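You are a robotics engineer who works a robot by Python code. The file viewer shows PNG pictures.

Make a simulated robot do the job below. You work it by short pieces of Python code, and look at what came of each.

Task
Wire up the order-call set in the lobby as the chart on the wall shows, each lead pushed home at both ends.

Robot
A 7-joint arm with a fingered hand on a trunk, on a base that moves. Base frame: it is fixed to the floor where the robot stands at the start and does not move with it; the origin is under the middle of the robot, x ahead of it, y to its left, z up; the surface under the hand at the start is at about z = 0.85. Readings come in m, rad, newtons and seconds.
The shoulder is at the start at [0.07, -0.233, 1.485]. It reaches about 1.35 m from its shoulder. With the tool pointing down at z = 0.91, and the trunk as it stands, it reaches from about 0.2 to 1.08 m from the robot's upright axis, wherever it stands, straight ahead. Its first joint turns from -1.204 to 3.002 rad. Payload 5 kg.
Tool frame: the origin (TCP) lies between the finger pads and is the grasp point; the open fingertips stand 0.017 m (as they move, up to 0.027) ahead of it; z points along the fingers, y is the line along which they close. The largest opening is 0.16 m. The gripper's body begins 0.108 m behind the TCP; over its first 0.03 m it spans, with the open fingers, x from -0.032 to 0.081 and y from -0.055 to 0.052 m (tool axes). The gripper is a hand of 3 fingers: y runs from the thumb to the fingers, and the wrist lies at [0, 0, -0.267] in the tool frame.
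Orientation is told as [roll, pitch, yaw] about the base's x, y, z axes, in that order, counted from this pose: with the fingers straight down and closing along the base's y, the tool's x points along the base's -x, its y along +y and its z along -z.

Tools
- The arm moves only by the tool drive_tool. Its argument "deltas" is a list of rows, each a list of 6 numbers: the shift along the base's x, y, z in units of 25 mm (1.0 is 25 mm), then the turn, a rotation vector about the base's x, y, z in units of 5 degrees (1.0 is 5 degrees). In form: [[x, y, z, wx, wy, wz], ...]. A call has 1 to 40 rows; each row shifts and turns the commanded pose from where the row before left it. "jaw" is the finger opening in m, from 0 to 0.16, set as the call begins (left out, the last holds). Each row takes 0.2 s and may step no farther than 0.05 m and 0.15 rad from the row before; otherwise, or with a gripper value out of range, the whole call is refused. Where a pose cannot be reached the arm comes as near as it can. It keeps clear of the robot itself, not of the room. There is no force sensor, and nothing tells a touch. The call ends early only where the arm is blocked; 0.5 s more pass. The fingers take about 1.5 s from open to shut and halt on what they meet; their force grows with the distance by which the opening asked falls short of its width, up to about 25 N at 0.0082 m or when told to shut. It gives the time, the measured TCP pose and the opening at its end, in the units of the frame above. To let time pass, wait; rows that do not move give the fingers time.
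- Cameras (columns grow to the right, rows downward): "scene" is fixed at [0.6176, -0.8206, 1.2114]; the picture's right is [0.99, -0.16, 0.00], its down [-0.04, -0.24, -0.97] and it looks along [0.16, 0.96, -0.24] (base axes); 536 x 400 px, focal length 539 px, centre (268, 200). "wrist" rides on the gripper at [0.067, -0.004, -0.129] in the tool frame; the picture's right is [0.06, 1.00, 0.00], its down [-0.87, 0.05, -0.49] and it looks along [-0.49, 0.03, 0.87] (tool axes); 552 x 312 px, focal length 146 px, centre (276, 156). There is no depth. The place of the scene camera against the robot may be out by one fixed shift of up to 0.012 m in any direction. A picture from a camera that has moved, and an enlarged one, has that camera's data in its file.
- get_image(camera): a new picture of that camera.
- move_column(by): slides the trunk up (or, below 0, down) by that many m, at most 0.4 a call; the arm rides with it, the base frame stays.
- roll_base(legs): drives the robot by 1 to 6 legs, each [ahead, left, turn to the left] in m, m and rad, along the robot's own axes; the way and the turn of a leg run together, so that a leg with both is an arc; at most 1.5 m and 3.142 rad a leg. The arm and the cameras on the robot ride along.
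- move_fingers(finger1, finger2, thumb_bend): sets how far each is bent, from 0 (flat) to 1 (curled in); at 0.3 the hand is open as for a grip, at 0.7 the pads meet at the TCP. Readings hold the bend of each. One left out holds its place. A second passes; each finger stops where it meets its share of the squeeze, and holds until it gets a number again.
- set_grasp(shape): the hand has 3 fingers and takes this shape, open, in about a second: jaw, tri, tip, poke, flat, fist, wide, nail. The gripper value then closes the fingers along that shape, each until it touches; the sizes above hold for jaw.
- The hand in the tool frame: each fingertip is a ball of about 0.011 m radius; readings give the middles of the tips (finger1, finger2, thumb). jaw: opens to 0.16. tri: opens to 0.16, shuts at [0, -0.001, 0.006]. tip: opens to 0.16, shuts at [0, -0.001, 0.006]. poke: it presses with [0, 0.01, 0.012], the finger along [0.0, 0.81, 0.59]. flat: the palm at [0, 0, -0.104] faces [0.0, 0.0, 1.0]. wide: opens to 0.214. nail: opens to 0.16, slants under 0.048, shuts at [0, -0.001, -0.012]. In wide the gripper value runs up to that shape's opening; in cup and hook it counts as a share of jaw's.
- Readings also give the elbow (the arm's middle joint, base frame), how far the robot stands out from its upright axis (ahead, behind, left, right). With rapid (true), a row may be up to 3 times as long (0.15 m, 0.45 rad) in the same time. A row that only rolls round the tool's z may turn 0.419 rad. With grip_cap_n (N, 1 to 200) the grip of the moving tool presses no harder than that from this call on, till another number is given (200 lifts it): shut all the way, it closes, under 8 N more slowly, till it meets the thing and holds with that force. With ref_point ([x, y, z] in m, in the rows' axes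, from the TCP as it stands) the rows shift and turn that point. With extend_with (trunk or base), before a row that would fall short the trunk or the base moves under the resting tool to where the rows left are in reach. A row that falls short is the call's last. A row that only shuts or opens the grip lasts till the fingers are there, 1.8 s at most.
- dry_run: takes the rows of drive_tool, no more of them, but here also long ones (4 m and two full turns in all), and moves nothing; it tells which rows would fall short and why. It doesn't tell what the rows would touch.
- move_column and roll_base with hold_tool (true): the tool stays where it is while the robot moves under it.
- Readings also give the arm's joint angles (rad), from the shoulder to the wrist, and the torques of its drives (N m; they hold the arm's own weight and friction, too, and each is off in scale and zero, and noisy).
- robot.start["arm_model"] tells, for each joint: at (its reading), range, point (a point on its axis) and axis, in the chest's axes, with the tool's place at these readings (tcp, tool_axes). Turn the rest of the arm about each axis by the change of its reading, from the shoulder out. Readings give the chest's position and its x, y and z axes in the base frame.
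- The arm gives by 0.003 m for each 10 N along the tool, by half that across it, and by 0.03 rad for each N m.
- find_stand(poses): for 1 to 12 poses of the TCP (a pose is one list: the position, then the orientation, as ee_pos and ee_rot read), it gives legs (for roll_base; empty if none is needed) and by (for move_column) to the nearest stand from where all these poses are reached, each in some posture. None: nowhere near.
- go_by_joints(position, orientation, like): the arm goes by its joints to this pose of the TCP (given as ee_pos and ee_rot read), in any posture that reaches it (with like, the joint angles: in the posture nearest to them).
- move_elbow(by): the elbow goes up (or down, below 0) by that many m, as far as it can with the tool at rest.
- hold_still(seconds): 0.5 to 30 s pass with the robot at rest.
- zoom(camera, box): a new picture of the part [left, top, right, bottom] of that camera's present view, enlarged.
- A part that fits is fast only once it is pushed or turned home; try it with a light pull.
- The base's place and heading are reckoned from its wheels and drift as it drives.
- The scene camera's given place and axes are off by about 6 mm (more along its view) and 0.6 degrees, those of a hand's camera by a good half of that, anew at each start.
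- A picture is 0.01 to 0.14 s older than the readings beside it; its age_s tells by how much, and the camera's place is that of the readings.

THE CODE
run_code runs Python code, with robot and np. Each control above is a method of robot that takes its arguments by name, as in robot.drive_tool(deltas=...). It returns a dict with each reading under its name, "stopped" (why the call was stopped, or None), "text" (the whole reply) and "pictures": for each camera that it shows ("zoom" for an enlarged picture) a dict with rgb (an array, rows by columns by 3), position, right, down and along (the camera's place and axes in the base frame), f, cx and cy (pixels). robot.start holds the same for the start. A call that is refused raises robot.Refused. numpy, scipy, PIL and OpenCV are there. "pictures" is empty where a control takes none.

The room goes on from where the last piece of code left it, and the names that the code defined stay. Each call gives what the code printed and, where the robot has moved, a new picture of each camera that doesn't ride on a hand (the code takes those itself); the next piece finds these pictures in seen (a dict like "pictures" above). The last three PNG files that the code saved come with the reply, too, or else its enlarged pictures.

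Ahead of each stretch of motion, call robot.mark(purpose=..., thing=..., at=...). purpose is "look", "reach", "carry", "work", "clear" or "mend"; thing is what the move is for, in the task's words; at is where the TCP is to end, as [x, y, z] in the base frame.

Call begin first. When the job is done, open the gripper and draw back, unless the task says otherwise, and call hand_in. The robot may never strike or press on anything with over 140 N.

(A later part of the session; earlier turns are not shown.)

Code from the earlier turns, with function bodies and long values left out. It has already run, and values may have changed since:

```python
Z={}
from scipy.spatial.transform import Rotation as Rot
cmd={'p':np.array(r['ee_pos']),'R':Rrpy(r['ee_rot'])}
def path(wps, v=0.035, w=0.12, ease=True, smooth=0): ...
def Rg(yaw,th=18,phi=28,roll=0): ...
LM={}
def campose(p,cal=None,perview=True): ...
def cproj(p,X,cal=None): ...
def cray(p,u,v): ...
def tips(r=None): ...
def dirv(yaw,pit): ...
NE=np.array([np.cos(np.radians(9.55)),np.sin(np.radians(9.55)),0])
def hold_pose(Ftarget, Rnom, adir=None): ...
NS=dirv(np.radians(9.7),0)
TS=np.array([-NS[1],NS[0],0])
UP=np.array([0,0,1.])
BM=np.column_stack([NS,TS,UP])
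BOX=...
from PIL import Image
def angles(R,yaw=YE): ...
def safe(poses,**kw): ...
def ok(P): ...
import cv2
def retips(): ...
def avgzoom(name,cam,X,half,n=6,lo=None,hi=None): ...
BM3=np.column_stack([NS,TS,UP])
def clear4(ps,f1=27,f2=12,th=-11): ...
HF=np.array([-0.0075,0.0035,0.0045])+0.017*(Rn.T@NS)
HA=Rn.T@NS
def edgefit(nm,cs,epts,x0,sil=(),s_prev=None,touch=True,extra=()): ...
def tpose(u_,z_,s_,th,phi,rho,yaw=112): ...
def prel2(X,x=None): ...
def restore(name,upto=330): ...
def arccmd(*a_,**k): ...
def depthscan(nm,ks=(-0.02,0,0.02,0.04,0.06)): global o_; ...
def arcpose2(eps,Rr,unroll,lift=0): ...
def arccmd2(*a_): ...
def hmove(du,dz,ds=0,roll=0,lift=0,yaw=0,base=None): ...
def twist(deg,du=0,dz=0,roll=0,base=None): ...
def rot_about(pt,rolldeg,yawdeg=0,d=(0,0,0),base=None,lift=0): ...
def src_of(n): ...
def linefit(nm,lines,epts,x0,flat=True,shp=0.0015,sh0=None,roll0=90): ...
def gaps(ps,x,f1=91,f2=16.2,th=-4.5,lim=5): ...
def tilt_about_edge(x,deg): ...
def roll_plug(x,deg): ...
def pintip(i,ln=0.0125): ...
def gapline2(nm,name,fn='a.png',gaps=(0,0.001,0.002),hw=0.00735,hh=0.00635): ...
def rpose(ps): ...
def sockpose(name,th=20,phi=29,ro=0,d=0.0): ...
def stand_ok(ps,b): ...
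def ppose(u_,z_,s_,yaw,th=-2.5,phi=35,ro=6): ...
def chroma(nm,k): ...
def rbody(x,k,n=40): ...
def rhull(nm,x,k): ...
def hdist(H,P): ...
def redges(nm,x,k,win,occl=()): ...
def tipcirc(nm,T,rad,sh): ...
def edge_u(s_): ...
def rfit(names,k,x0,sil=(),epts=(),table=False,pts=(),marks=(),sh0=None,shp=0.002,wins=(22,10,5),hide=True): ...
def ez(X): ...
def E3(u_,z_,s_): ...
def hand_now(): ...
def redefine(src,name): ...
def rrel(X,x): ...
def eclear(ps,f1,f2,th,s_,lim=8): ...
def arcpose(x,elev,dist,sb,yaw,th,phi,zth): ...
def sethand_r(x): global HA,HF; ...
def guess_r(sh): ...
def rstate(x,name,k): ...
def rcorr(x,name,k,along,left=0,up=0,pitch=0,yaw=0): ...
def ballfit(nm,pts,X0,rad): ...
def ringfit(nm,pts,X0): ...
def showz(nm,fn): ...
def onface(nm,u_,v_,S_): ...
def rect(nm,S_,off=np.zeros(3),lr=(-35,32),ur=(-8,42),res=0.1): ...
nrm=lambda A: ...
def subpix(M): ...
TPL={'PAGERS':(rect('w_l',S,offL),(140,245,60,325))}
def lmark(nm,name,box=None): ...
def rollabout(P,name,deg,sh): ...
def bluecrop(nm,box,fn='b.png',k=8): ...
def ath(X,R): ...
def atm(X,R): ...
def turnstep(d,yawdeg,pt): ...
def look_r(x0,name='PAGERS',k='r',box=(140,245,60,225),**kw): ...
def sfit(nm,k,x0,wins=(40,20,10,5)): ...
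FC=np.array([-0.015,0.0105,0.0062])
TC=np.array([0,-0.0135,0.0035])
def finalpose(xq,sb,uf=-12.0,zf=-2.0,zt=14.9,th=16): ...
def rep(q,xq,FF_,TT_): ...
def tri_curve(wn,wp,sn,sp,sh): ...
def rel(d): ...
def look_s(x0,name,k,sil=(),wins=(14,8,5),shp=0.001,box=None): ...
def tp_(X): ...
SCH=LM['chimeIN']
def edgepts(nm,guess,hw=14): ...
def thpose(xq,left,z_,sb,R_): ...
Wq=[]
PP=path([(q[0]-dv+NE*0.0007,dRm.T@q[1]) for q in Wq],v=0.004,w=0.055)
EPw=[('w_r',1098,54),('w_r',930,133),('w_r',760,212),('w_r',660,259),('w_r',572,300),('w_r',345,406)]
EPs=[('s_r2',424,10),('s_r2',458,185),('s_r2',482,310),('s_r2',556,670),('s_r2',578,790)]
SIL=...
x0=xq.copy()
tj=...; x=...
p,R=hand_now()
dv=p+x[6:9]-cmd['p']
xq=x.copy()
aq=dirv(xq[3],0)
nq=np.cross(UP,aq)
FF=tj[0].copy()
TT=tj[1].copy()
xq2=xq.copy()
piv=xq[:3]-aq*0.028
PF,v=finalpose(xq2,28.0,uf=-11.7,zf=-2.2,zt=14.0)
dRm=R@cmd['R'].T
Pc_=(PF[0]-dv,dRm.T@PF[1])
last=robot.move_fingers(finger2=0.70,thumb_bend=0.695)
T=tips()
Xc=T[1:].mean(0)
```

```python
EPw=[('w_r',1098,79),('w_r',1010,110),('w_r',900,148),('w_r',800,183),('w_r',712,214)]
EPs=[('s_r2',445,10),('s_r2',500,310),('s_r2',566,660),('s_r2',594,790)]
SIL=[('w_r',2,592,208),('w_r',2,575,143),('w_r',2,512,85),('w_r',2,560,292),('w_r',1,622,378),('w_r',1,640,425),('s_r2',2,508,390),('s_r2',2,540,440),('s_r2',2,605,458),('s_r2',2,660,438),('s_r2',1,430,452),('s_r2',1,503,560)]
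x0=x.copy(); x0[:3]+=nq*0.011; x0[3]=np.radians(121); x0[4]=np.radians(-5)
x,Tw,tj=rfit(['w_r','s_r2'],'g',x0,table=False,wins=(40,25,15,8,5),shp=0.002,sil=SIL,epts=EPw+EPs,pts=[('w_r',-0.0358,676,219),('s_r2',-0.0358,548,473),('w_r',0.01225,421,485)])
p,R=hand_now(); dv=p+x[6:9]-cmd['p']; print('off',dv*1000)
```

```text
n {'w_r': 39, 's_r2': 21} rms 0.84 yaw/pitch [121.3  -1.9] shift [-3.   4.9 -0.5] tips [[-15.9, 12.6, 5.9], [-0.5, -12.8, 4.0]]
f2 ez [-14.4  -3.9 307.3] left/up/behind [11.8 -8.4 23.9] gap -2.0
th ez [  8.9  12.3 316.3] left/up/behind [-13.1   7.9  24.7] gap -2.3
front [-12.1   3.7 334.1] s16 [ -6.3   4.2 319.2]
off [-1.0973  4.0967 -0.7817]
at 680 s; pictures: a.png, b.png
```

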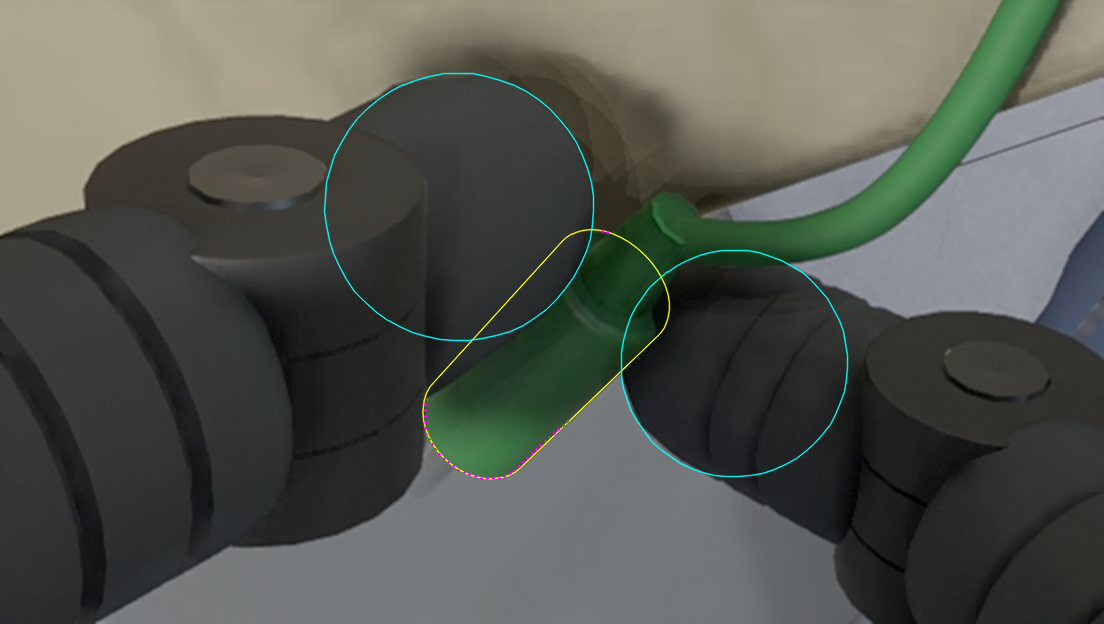

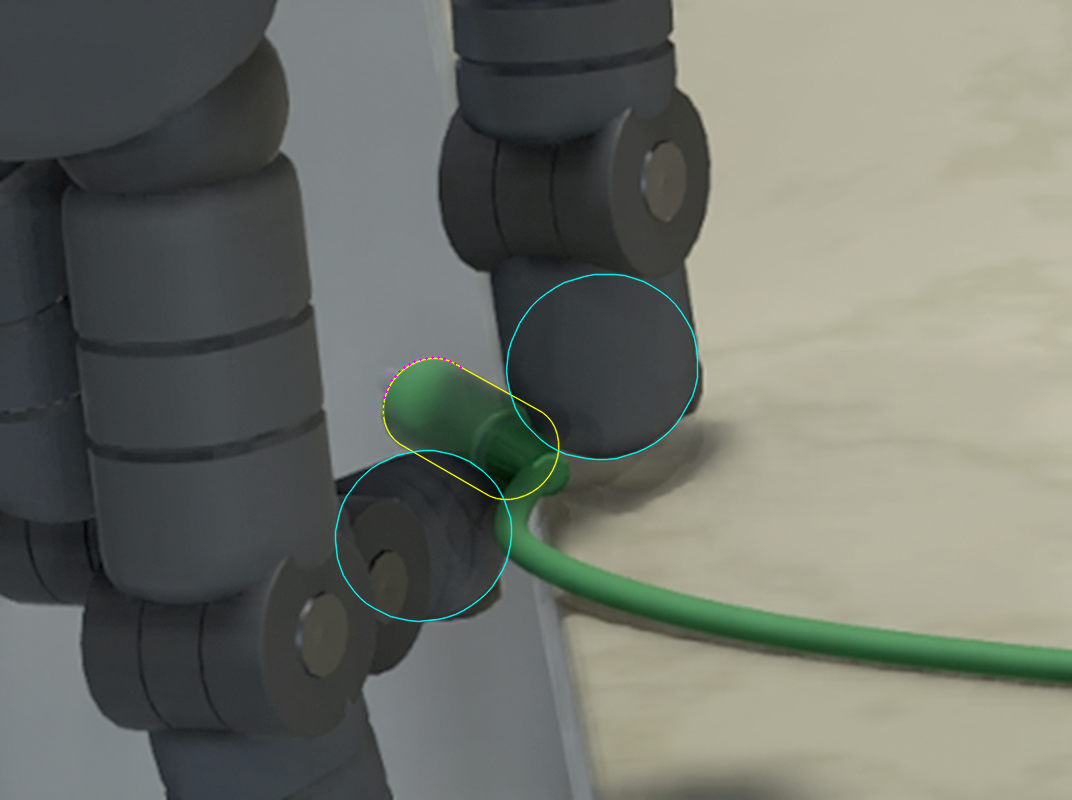

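```python
sethand_r(x); PCH=HF-HA*0.025; print(PCH*1000,angles(cmd['R'],121.3))
Pp=hold_pose(SCH-NS*0.028,Rg(9.7,22,31,10)); Rpre=Pp[1]; print(angles(Rpre,9.7),clear4(Pp,90,11,-14))
PH=hold_pose(SCH,Rg(9.7,22,31,10)); print(clear4(PH,90,11,-14))
X0=cmd['p']+cmd['R']@PCH; print(X0)
W=[(cmd['p']+UP*0.014-NE*0.001,cmd['R'].copy()),ath(X0+UP*0.07+NE*0.006,Rg(116,17,33,-22)),ath([0.525,0.11,1.00],Rg(108,18,33,-12)),ath([0.56,0.075,1.07],Rg(98,19,32,-4))]
PP=path(W,v=0.018,w=0.10,smooth=1.0); print(len(PP),ok(PP))
print([(clear4(q,90,11,-14)['top'][0],float(ez(q[0]+q[1]@np.array([0.0152,0.0905,0.0054]))[0])) for q in PP])
```

```text
HF [-28.5 -11.7  11.5] HA [-0.823 -0.489  0.289]
[-7.9694  0.5554  4.2557] [ 15.0456  31.7466 -29.1445]
[16.7888 30.6988  9.8999] {'top': (14.6, 'f1N')}
{'chime:thK2': 0.0, 'chime:palm': 5.3, 'chime:thK1': 6.0, 'chime:th2': 4.3, 'chime:th3': 1.8, 'top': (14.6, 'f1N')}
[0.4862 0.1393 0.8551]
16 OK
[(-51.8, -23.7), (-40.0, -23.8), (-21.2, -25.4), (-2.3, -26.3), (15.8, -26.3), (32.9, -25.4), (49.4, -23.5), (66.0, -21.4), (82.7, -19.4), (99.4, -17.0), (115.2, -15.1), (130.9, -12.9), (146.6, -10.7), (162.5, -8.3), (173.2, -6.5), (178.5, -5.7)]
at 680 s; pictures: scene
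```

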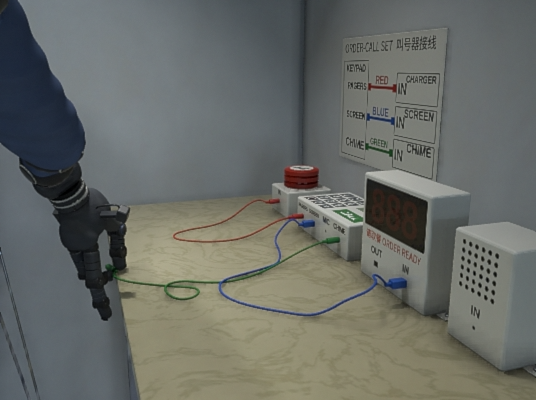

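```python
robot.mark(purpose='carry',thing='green lead plug to chime IN',at=[float(v) for v in Pp[0]])
safe(PP); print(last['bend'],last['fingertips'],last['joint angles']); retips()
T=tips(); Xc=T[1:].mean(0)
avgzoom('s_all','scene',np.array([0.68,0.05,0.96]),150,3)
avgzoom('w_r','wrist',Xc+cmd['R']@HA*0.008,48,4)
```

```text
err mm [ 1.1 -0.7 -0.4] deg [ 0.31 -0.06  0.18]
[0.3, 0.7, 0.68] [[0.0152, 0.0905, 0.0054], [-0.0147, 0.0109, 0.0062], [-0.0002, -0.0137, 0.0043]] [1.712, 0.913, -1.967, 2.456, -0.977, -0.154, -0.836]
tips [[15.8, 90.0, 5.8], [-14.6, 10.3, 5.3], [0.2, -14.7, 3.1]]
at 683 s; pictures: scene, s_all.png, w_r.png
```

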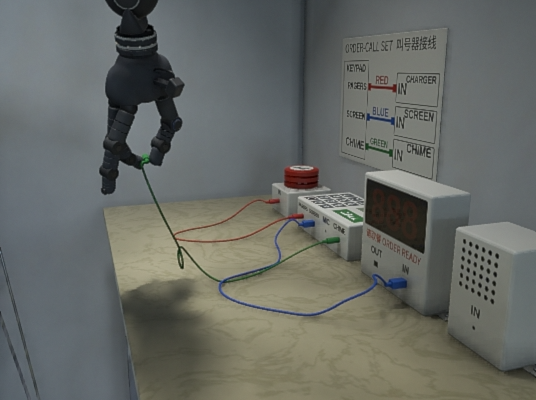

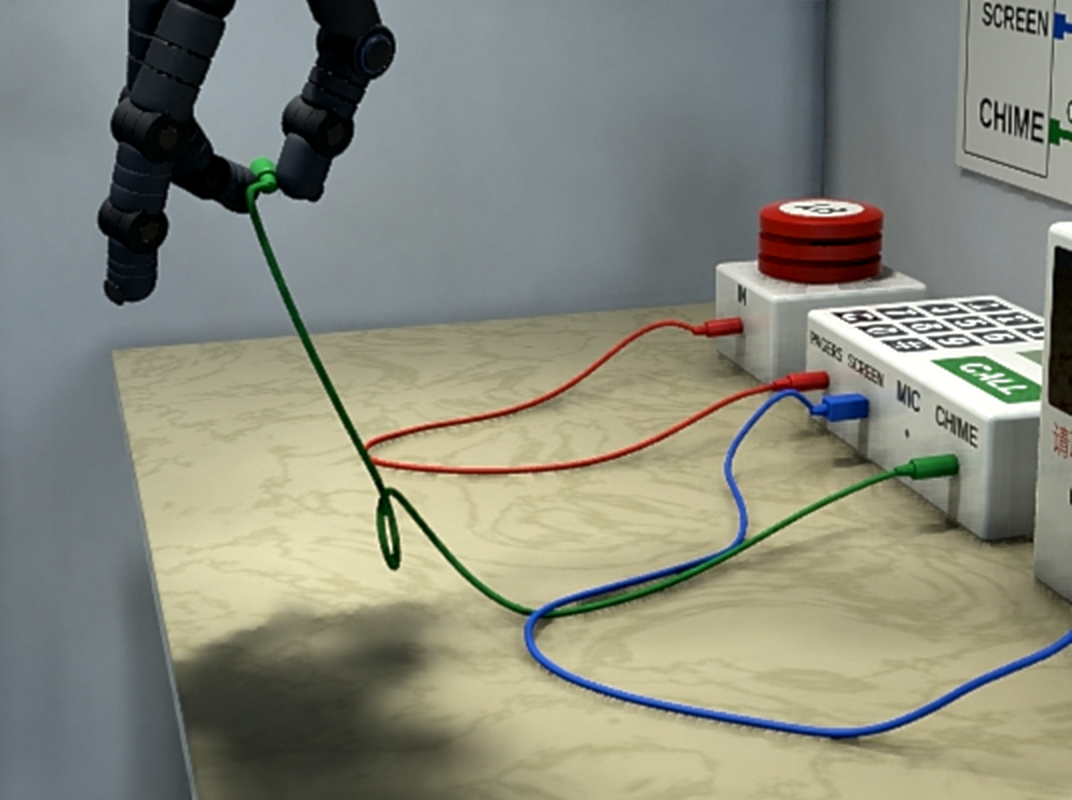

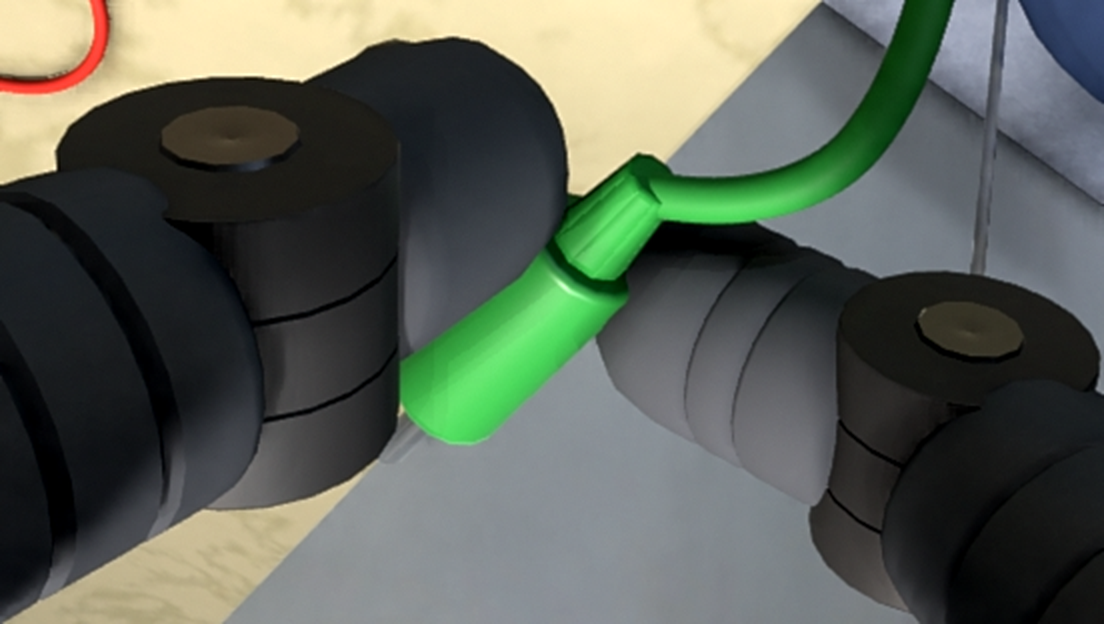

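```python
dvC=np.array([-0.001,-0.002,0.0]); Ppre=(Pp[0]-dvC,Rpre)
W=[ath([0.68,-0.03,1.04],Rg(62,19,32,3)),ath([0.82,-0.18,0.965],Rg(26,19,31,8)),(Ppre[0]-NS*0.035+UP*0.022,Rpre),Ppre]
PP=path(W,v=0.022,w=0.10,smooth=1.0); print(len(PP),ok(PP)); print([clear4(q,90,11,-14) for q in PP[-5:]])
robot.mark(purpose='carry',thing='green lead plug to chime IN',at=[float(v) for v in Ppre[0]])
safe(PP); print(last['bend'],last['fingertips'],last['joint angles']); retips()
T=tips(); Xc=T[1:].mean(0)+NS*0.020
avgzoom('s_all','scene',np.array([0.83,-0.05,0.88]),150,3)
avgzoom('w_r','wrist',Xc,52,5); avgzoom('s_p','scene',SCH-NS*0.03,40,8)
```

```text
27 OK
[{'top': (46.6, 'f1N')}, {'top': (37.0, 'f1N')}, {'top': (26.0, 'f1N')}, {'top': (18.3, 'f1N')}, {'top': (14.6, 'f1N')}]
err mm [ 1.2 -0.9  1.8] deg [-0.37 -0.46  0.19]
[0.3, 0.7, 0.68] [[0.0152, 0.0905, 0.0054], [-0.0147, 0.0109, 0.0062], [-0.0002, -0.0137, 0.0043]] [1.457, 0.969, -1.963, 1.503, -0.744, 0.005, -0.154]
tips [[14.7, 90.3, 5.5], [-15.5, 10.3, 5.0], [-0.7, -14.7, 2.9]]
at 690 s; pictures: scene, s_all.png, w_r.png, s_p.png
```

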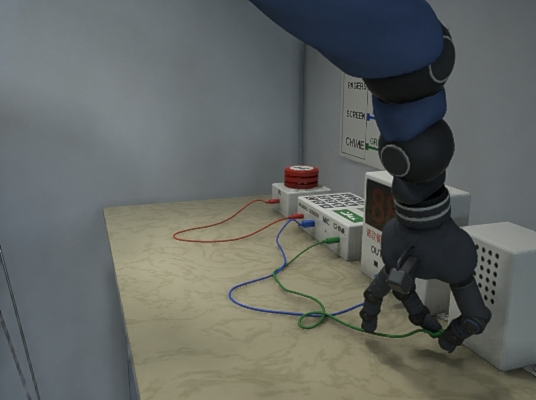

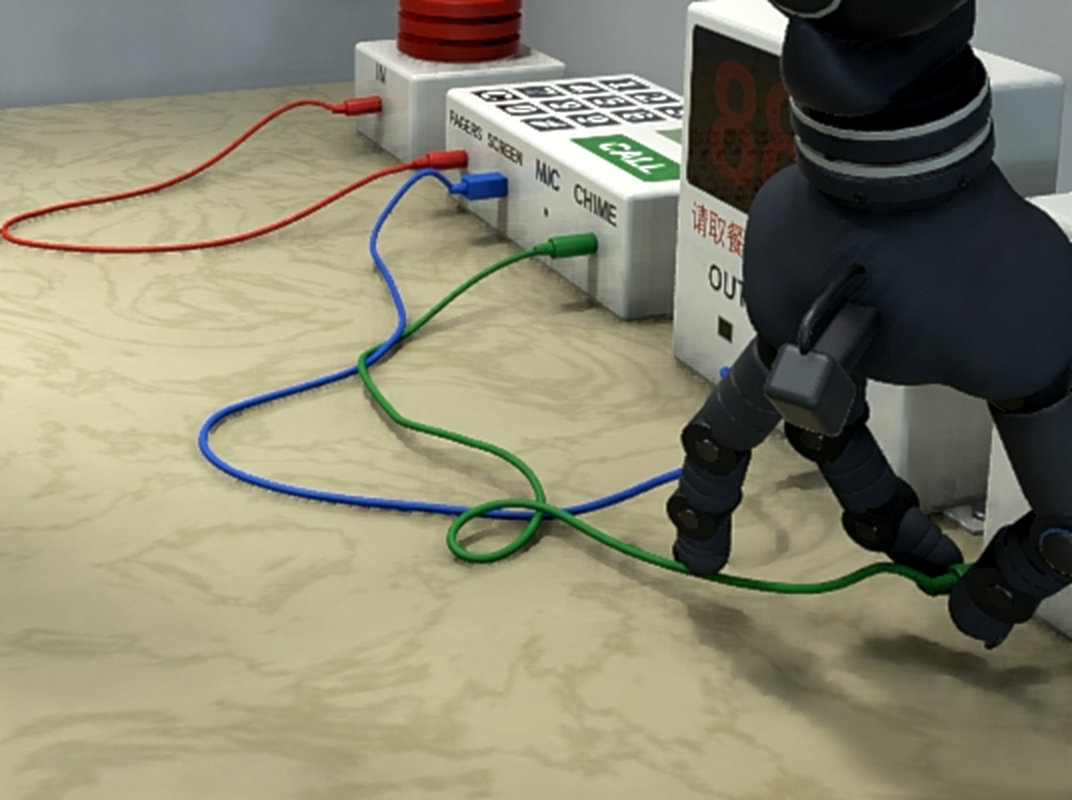

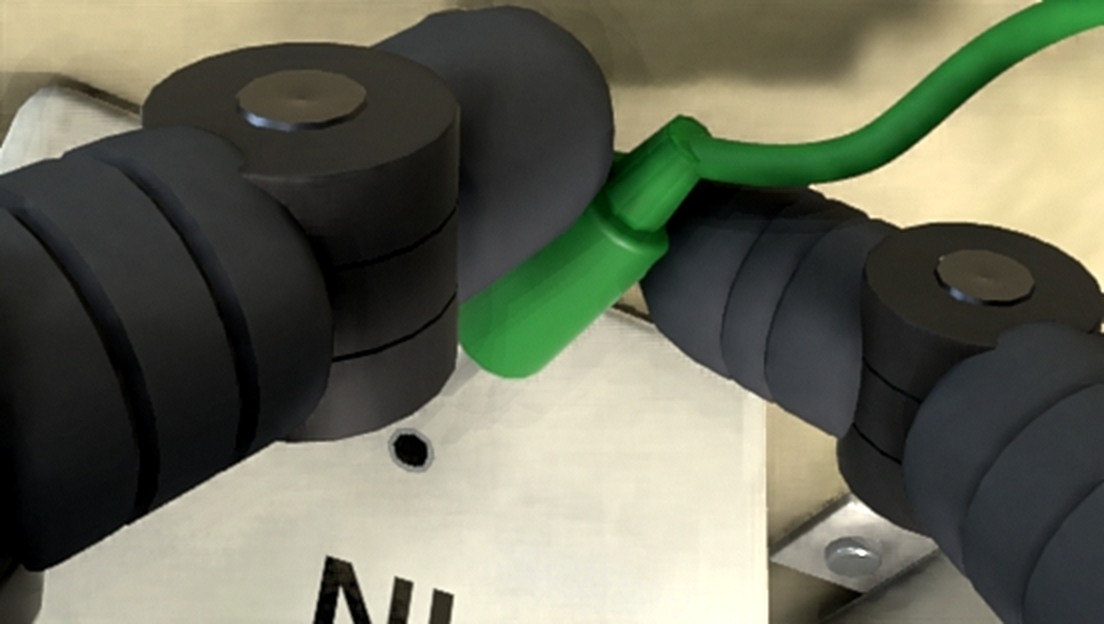

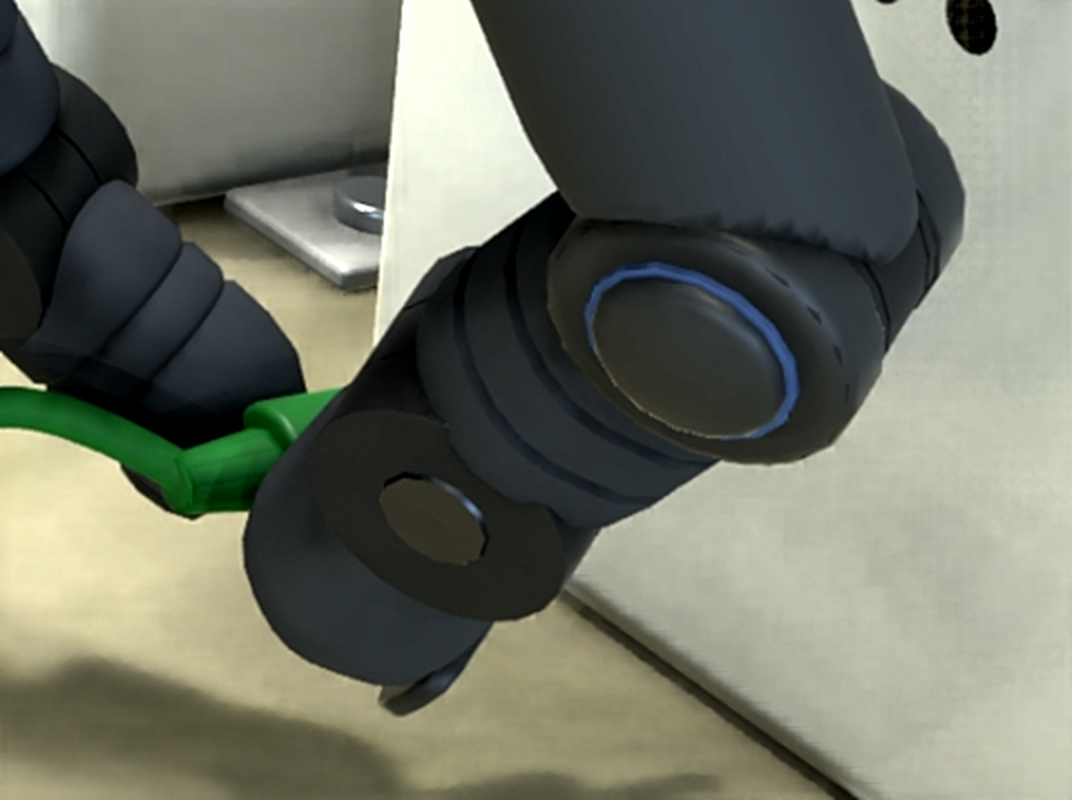

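```python
print('socket in s_ch',cproj(Z['s_ch'],SCH),'seen 470,419')
o0,D=cray(Z['s_ch'],469.5,419); 
nf=BM[:,0]; print(BOX['chime'][0][0],SCH@nf,[round(float(LM[k]@nf),4) for k in ('CHIME','scrIN','chgIN','PAGERS')])
for t in ((SCH-o0)@D,(BOX['chime'][0][0]-o0@nf)/(D@nf),(0.8854-o0[2])/D[2]): print((o0+D*t-SCH)@BM3*1000)
print(cproj(Z['w_r'],SCH))
avgzoom('w_p','wrist',SCH-NS*0.022,20,12,lo=60,hi=220)
avgzoom('s_q','scene',SCH-NS*0.055,24,10)
avgzoom('w_l','wrist',SCH+UP*0.018,42,4)
```

```text
socket in s_ch [469.6221 419.1866] seen 470,419
0.935072590895017 0.936715374302868 [0.935, 0.9362, 0.9336, 0.9342]
[-0.0057  0.0153  0.0162]
[-1.6428 -1.8339  1.1892]
[-0.0318 -0.0142  0.0349]
[418.8202 423.3456]
at 690 s; pictures: w_p.png, s_q.png, w_l.png
```

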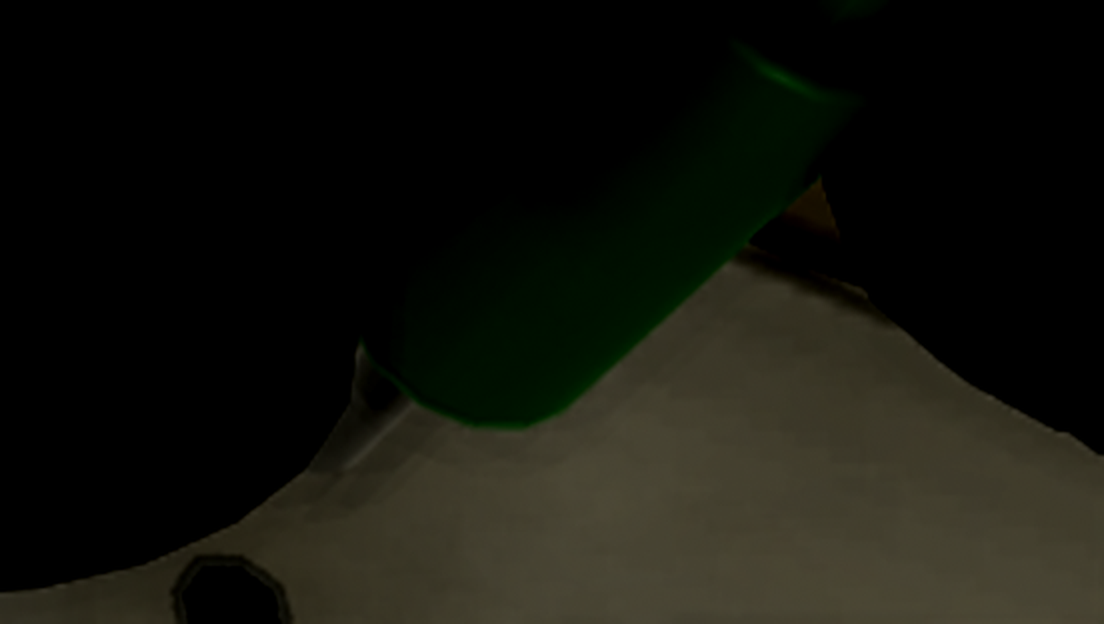

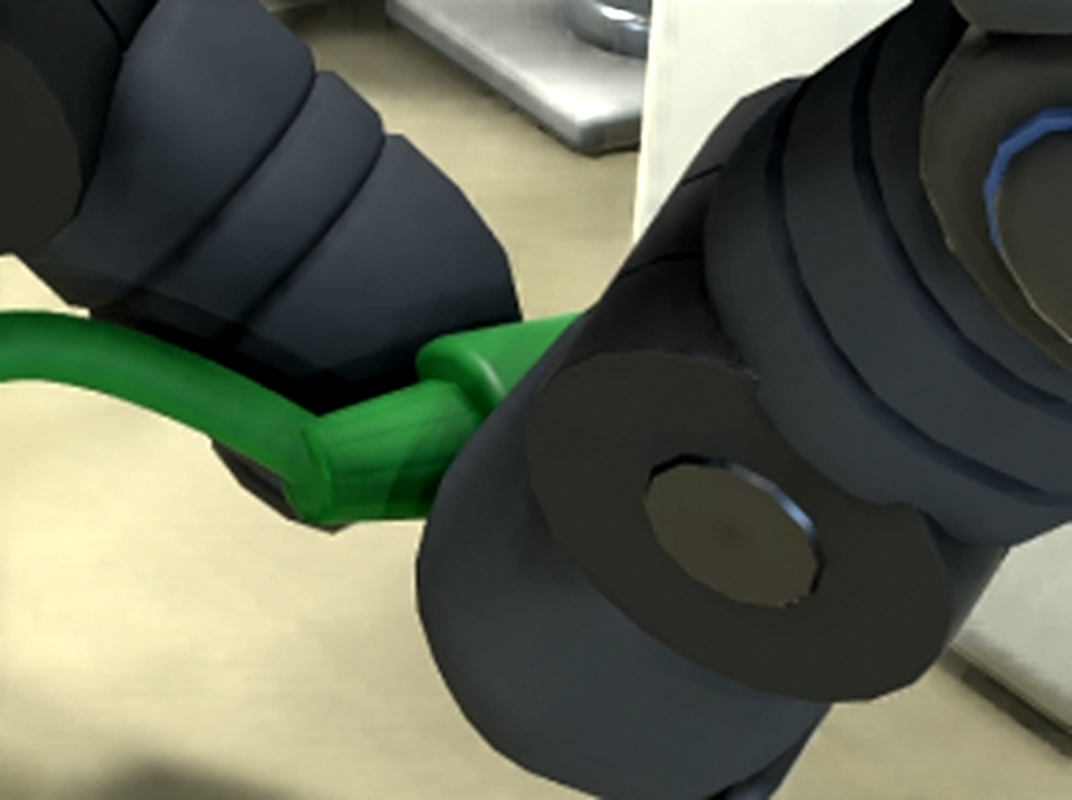

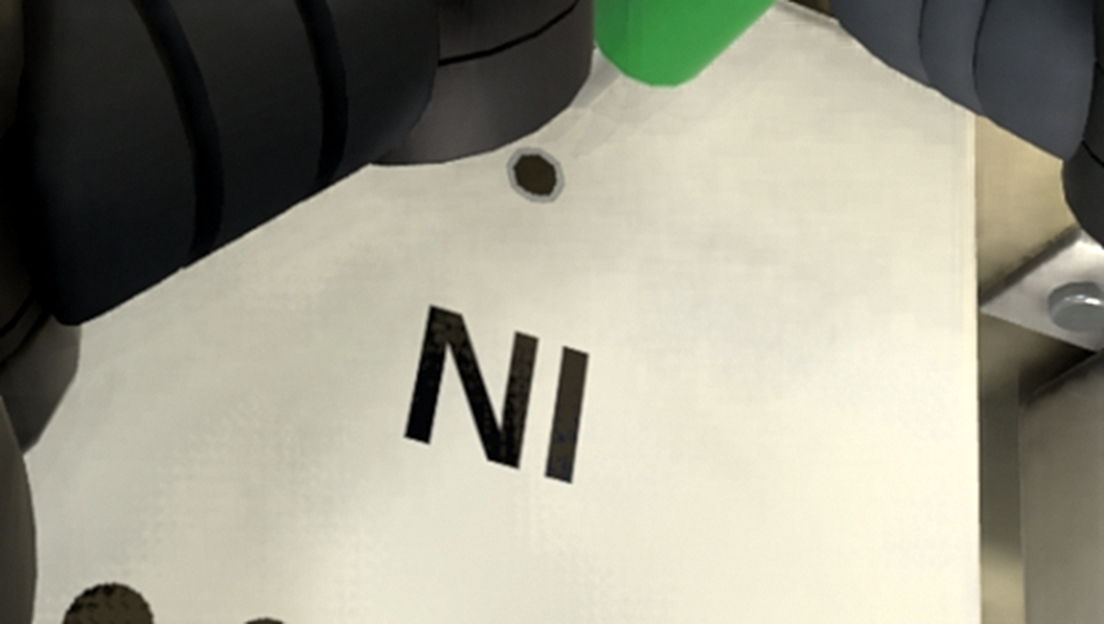

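```python
S=SCH
A=Z['w_p']['rgb']; crop=A[140:312,60:300]; lo,hi=np.percentile(crop,[25,99.5]); print(lo,hi)
Image.fromarray(np.clip((crop-lo)/(hi-lo)*255,0,255).astype(np.uint8)).resize((960,688),Image.LANCZOS).save('c.png')
mk=('w_r',S,410.7,450.5)
SIL=[('w_r',2,613,125),('w_r',2,597,62),('w_r',2,540,12),('w_r',2,583,205),('w_r',1,640,285),('w_r',1,660,325),('s_q',2,417,580),('s_q',2,440,685),('s_q',2,500,755),('s_q',1,516,300),('s_q',1,503,255)]
x0=guess_r(np.array([-0.001,-0.002,-0.001])); x0[4]=np.radians(-5)
x,Tw,tj=rfit(['w_r','s_q'],'g',x0,table=False,wins=(40,25,15,8,5),shp=0.003,sil=SIL,marks=[mk]*4,pts=[('w_r',-0.0358,686,143),('s_q',-0.0358,308,472)])
rstate(x,'chimeIN','g'); print(((Tw-S)@BM3*1000).round(1))
a=dirv(x[3],x[4]); print('pin end ball in w_p crop',(cproj(Z['w_p'],x[:3]+a*0.01225-x[6:9])-[120,280])*2)
```

```text
24.916666666666668 106.0
n {'w_r': 46, 's_q': 10} rms 0.58 yaw/pitch [9.  0.5] shift [-6.2 -3.2  0.4] tips [[-15.6, 11.3, 5.8], [-0.4, -13.8, 4.0]]
f2 ez [ 374.5   37.9 -133.5] left/up/behind [13.6  1.4 25.1] gap -2.8
th ez [ 373.7   34.7 -162.7] left/up/behind [-15.6  -1.8  25.5] gap -1.9
front [ 399.3   36.7 -147.3] s16 [ 383.3   36.6 -147.2]
tip rel [-15.21  -3.33   1.28] front [-29.21  -3.16   1.15] yaw err -0.7 pitch 0.5
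[[-54.2  10.7   2.3]
 [-54.8 -18.4  -0.9]]
pin end ball in w_p crop [419.9681 328.4068]
at 690 s; pictures: c.png, a.png, b.png
```

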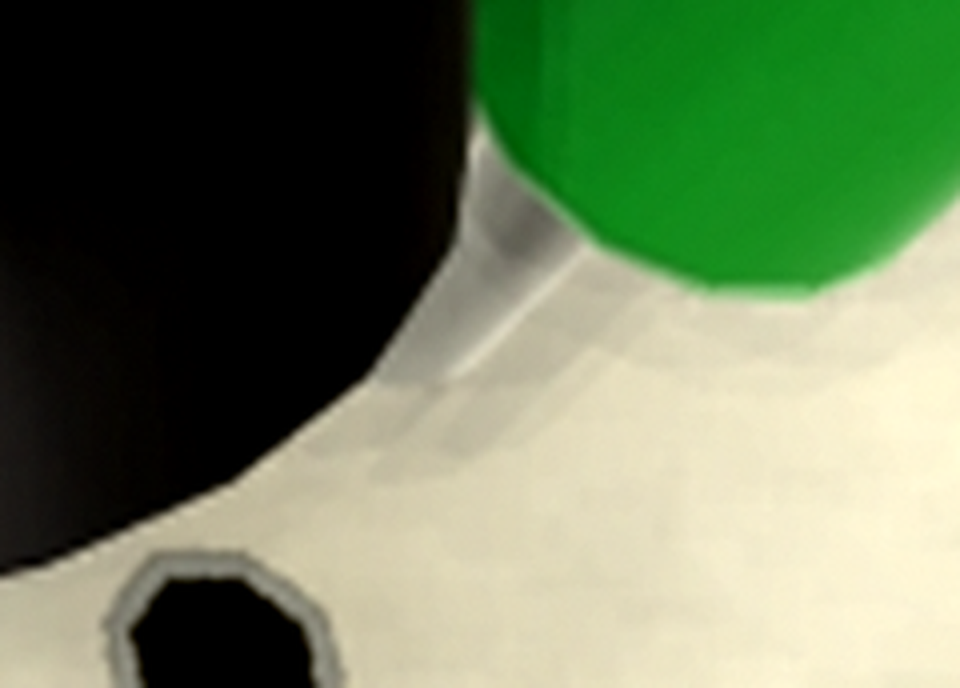

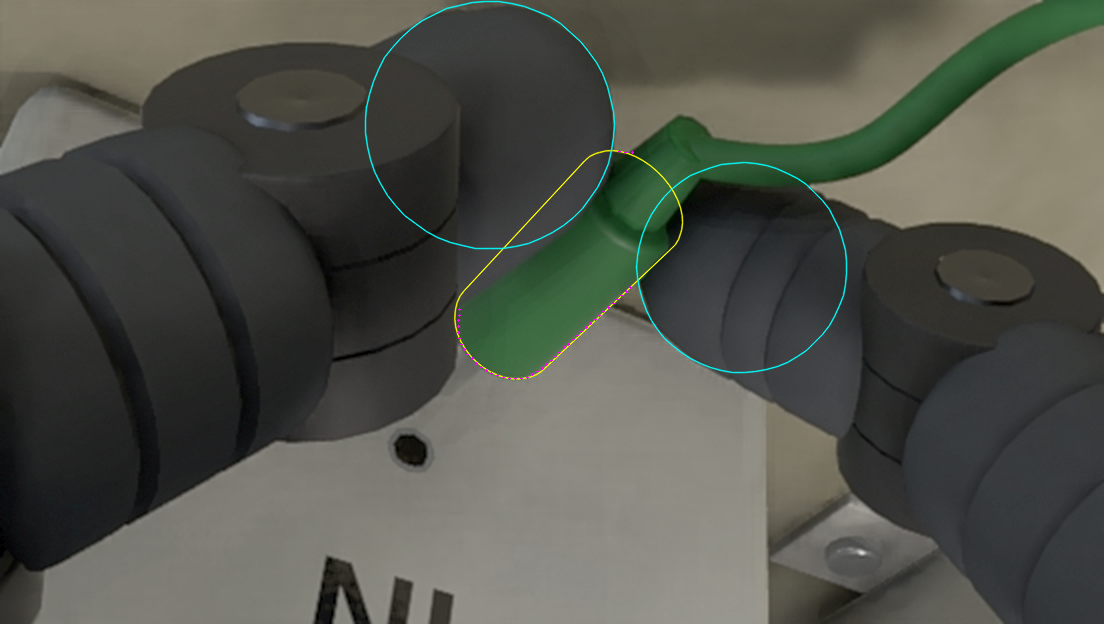

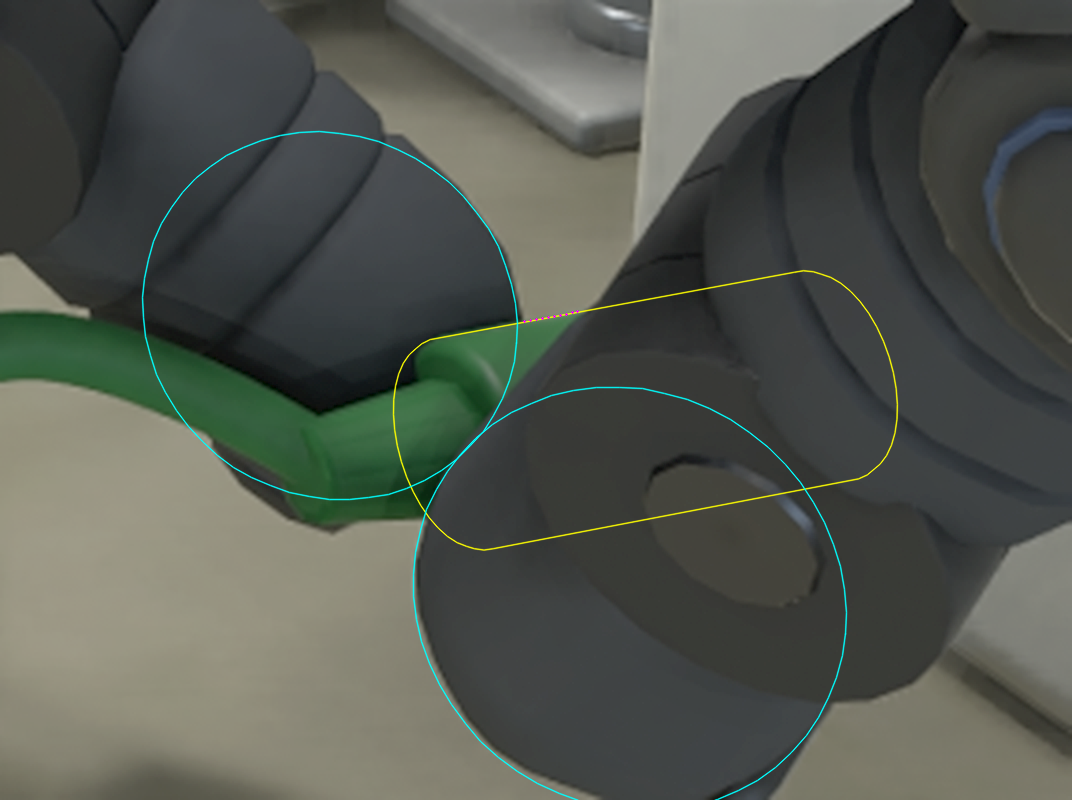

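```python
offI=onface('w_r',410.7,450.5,S)-S; TPL['chimeIN']=(rect('w_l',S,offI),TPL['chgIN'][1]); 
im=np.ascontiguousarray(np.dstack([nrm(TPL['chimeIN'][0])]*3)) if nrm(TPL['chimeIN'][0]).ndim==2 else nrm(TPL['chimeIN'][0]).copy()
b=TPL['chimeIN'][1]; cv2.rectangle(im,(b[2],b[0]),(b[3],b[1]),(255,0,0),1); Image.fromarray(im).save('c.png')
sethand_r(x); shift_g=x[6:9].copy()
P=rcorr(x,'chimeIN','g',-3.2,0,0,pitch=0.5,yaw=-0.3); print((P[0]-cmd['p'])@BM3*1000)
d=(P[0]-cmd['p'])@BM3*1000
PP=[(cmd['p']+BM3@(d*np.array(f))/1000,P[1]) for f in ((0.12,0.3,0.3),(0.42,0.8,0.8),(0.72,1,1),(0.92,1,1),(1,1,1))]
robot.mark(purpose='carry',thing='green lead plug to chime IN',at=[float(v) for v in P[0]])
safe(PP); print(last['bend']); retips()
T=tips(); Xc=T[1:].mean(0)+NS*0.020
avgzoom('w_l','wrist',S+UP*0.018,42,4); mk=lmark('w_l','chimeIN',box=TPL['chimeIN'][1])
avgzoom('w_p','wrist',S-NS*0.006,20,12)
avgzoom('w_r','wrist',Xc,52,5); avgzoom('s_q','scene',SCH-NS*0.045,24,10)
```

```text
HF [-29.2 -13.1  12. ] HA [-0.817 -0.502  0.284]
[12.0407  3.0254 -1.2497]
err mm [0.7 0.1 1.1] deg [-0.36 -0.5  -0.17]
[0.3, 0.7, 0.68]
tips [[14.8, 90.1, 5.3], [-15.7, 10.4, 4.9], [-0.7, -14.6, 2.7]]
mark off [-0.    0.47  3.42] q 0.99
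at 691 s; pictures: scene, w_p.png, w_r.png, s_q.png
```

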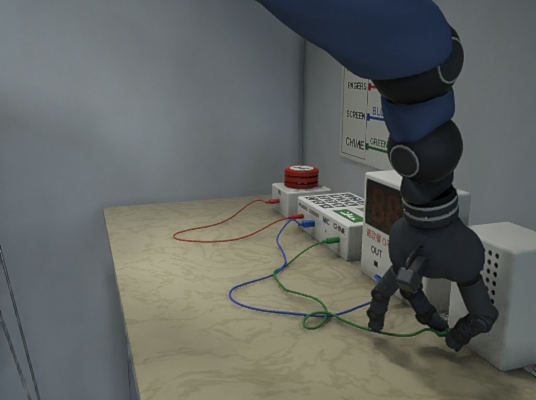

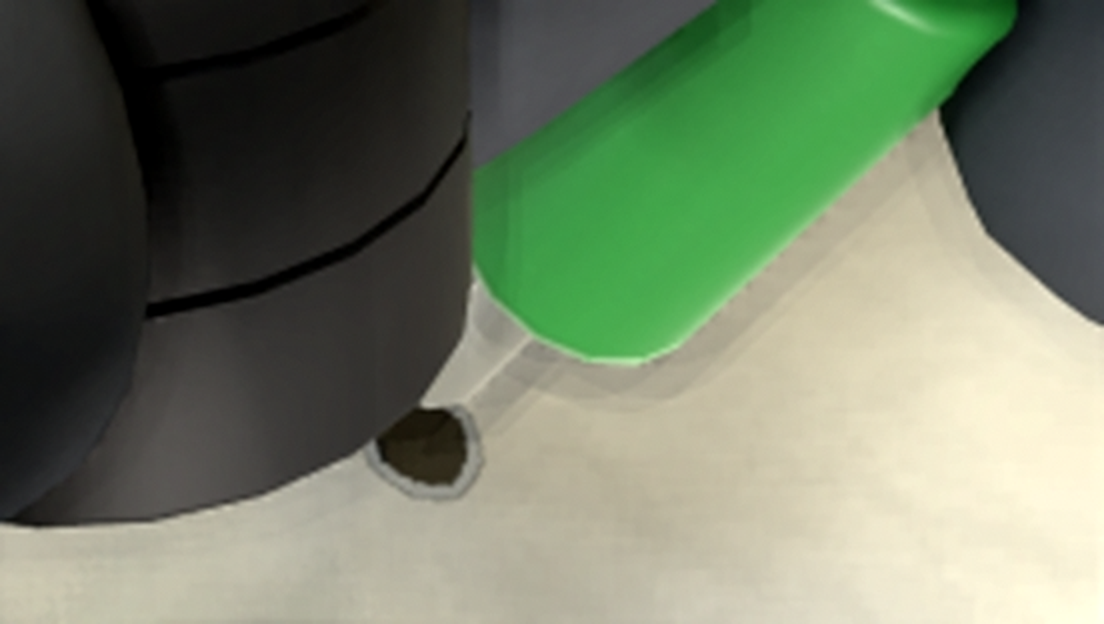

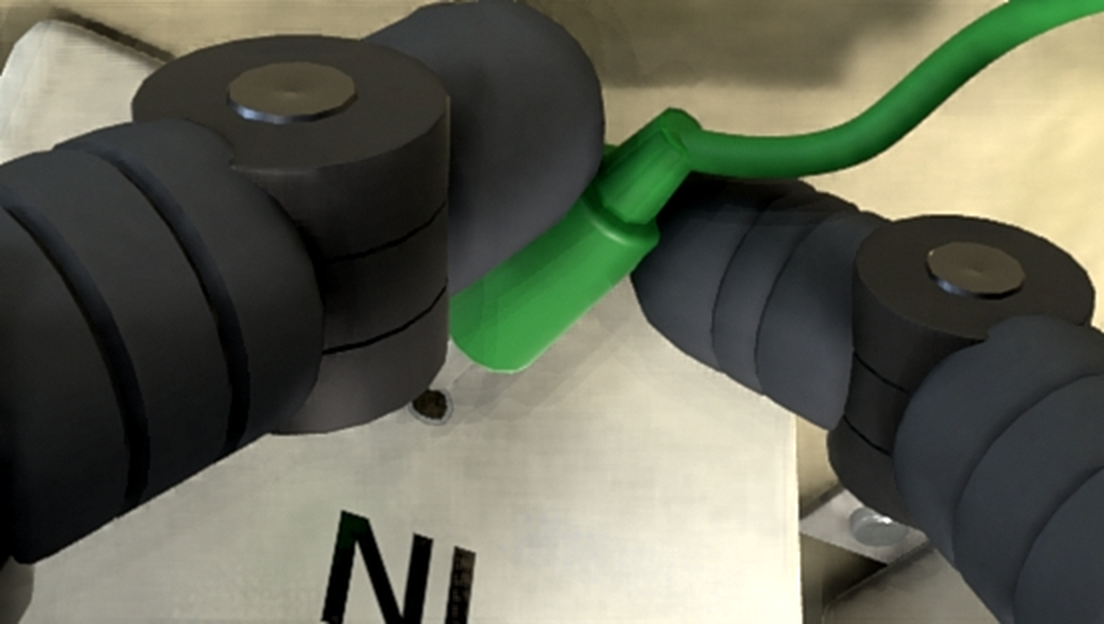

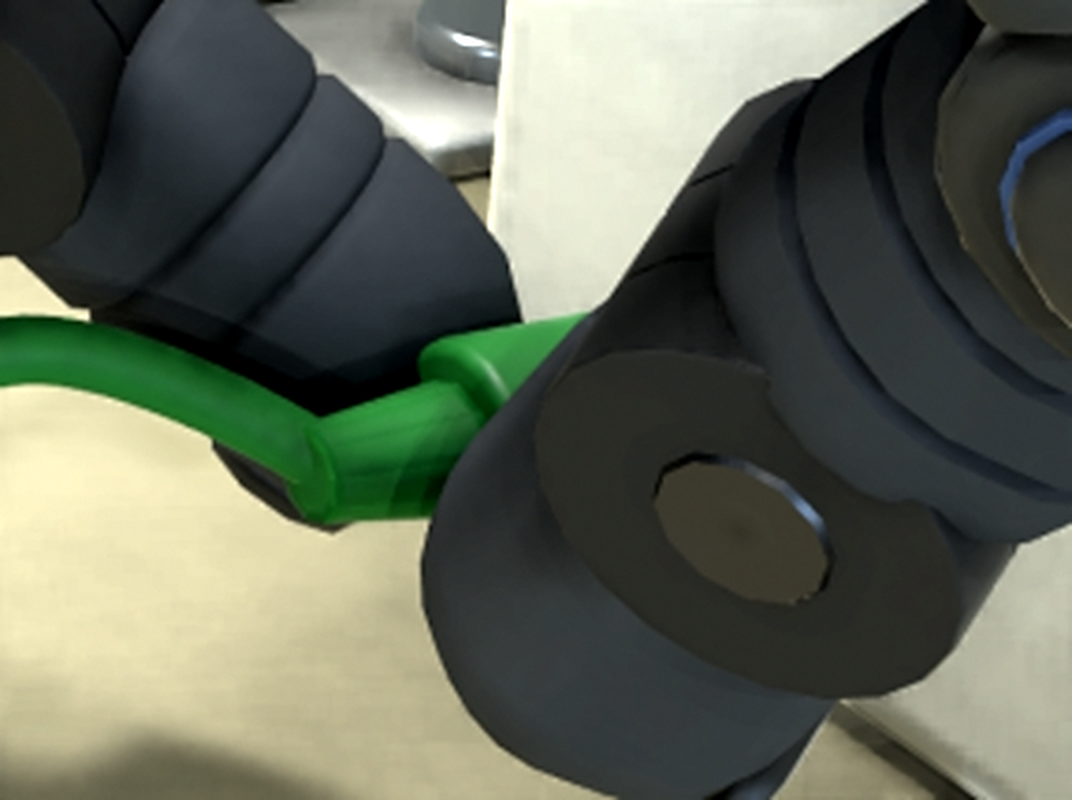

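```python
print(mk,cproj(Z['w_p'],S+onface('w_l',mk[2],mk[3],S)-S))
SIL=[('w_r',2,605,118),('w_r',2,589,55),('w_r',2,532,6),('w_r',2,574,198),('w_r',1,631,277),('w_r',1,650,318),('s_q',2,421,580),('s_q',2,445,685),('s_q',2,505,755),('s_q',1,516,300),('s_q',1,504,258)]
x0=guess_r(shift_g)
x,Tw,tj=rfit(['w_r','s_q'],'g',x0,table=False,wins=(20,12,8,5),shp=0.003,sil=SIL,marks=[mk]*2+[('w_p',S,425,447)],pts=[('w_r',-0.0358,677,135),('s_q',-0.0358,311,473),('w_p',0.01225,446,381)])
rstate(x,'chimeIN','g'); print(((Tw-S)@BM3*1000).round(1))
a=dirv(x[3],x[4]); sh=x[6:9]
for t in (0.01225,0.014,0.0155,0.017,0.0185): print(t,cproj(Z['w_p'],x[:3]+a*t-sh))
print('socket',cproj(Z['w_p'],S-sh),'1mm left',cproj(Z['w_p'],S-sh+TS*0.001)-cproj(Z['w_p'],S-sh),'1mm up',cproj(Z['w_p'],S-sh+UP*0.001)-cproj(Z['w_p'],S-sh),'1mm along',cproj(Z['w_p'],S-sh+NS*0.001)-cproj(Z['w_p'],S-sh))
A=Z['w_p']['rgb']; crop=A[130:270,150:320]; lo,hi=np.percentile(crop,[10,99.5])
im=np.array(Image.fromarray(np.clip((crop-lo)/(hi-lo)*255,0,255).astype(np.uint8)).resize((170*6,140*6),Image.LANCZOS))
f=lambda X:tuple(int(v) for v in (cproj(Z['w_p'],X-sh)-[300,260])*3)
o,_=campose(Z['w_p']); Xb=x[:3]+a*0.01225; D=Xb-sh-o; D/=np.linalg.norm(D); e1=np.cross(D,UP); e1/=np.linalg.norm(e1); e2=np.cross(D,e1)
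cv2.polylines(im,[np.array([f(Xb+0.00175*(np.cos(q)*e1+np.sin(q)*e2)) for q in np.linspace(0,6.29,40)])],False,(255,0,0),1)
cv2.polylines(im,[np.array([f(S+0.002*(np.cos(q)*TS+np.sin(q)*UP)) for q in np.linspace(0,6.29,40)])],False,(0,255,255),1)
Image.fromarray(im).save('c.png')
```

```text
('w_l', array([ 0.9901, -0.233 ,  0.8854]), 543.8603695994939, 168.70945638997176) [419.376  443.5464]
n {'w_r': 42, 's_q': 11} rms 0.61 yaw/pitch [9.3 0.5] shift [-4.9 -3.8  0.4] tips [[-15.8, 11.4, 5.6], [-0.3, -13.7, 3.9]]
f2 ez [ 386.6   36.6 -131.3] left/up/behind [14.3  1.2 24.4] gap -2.2
th ez [ 385.6   33.2 -160.6] left/up/behind [-15.   -2.2  25. ] gap -2.4
front [ 410.9   35.7 -145.7] s16 [ 394.9   35.5 -145.6]
tip rel [-3.75 -1.65  0.22] front [-17.75  -1.56   0.09] yaw err -0.4 pitch 0.5
[[-42.1  12.9   1.1]
 [-42.8 -16.4  -2.3]]
0.01225 [446.1111 379.4483]
0.014 [427.5996 398.3802]
0.0155 [411.9185 414.4173]
0.017 [396.4062 430.2817]
0.0185 [381.06   445.9764]
socket [423.5151 445.7596] 1mm left [20.1881  7.292 ] 1mm up [-2.8239 19.0212] 1mm along [-10.1119  10.2366]
at 691 s; pictures: a.png, b.png, c.png
```

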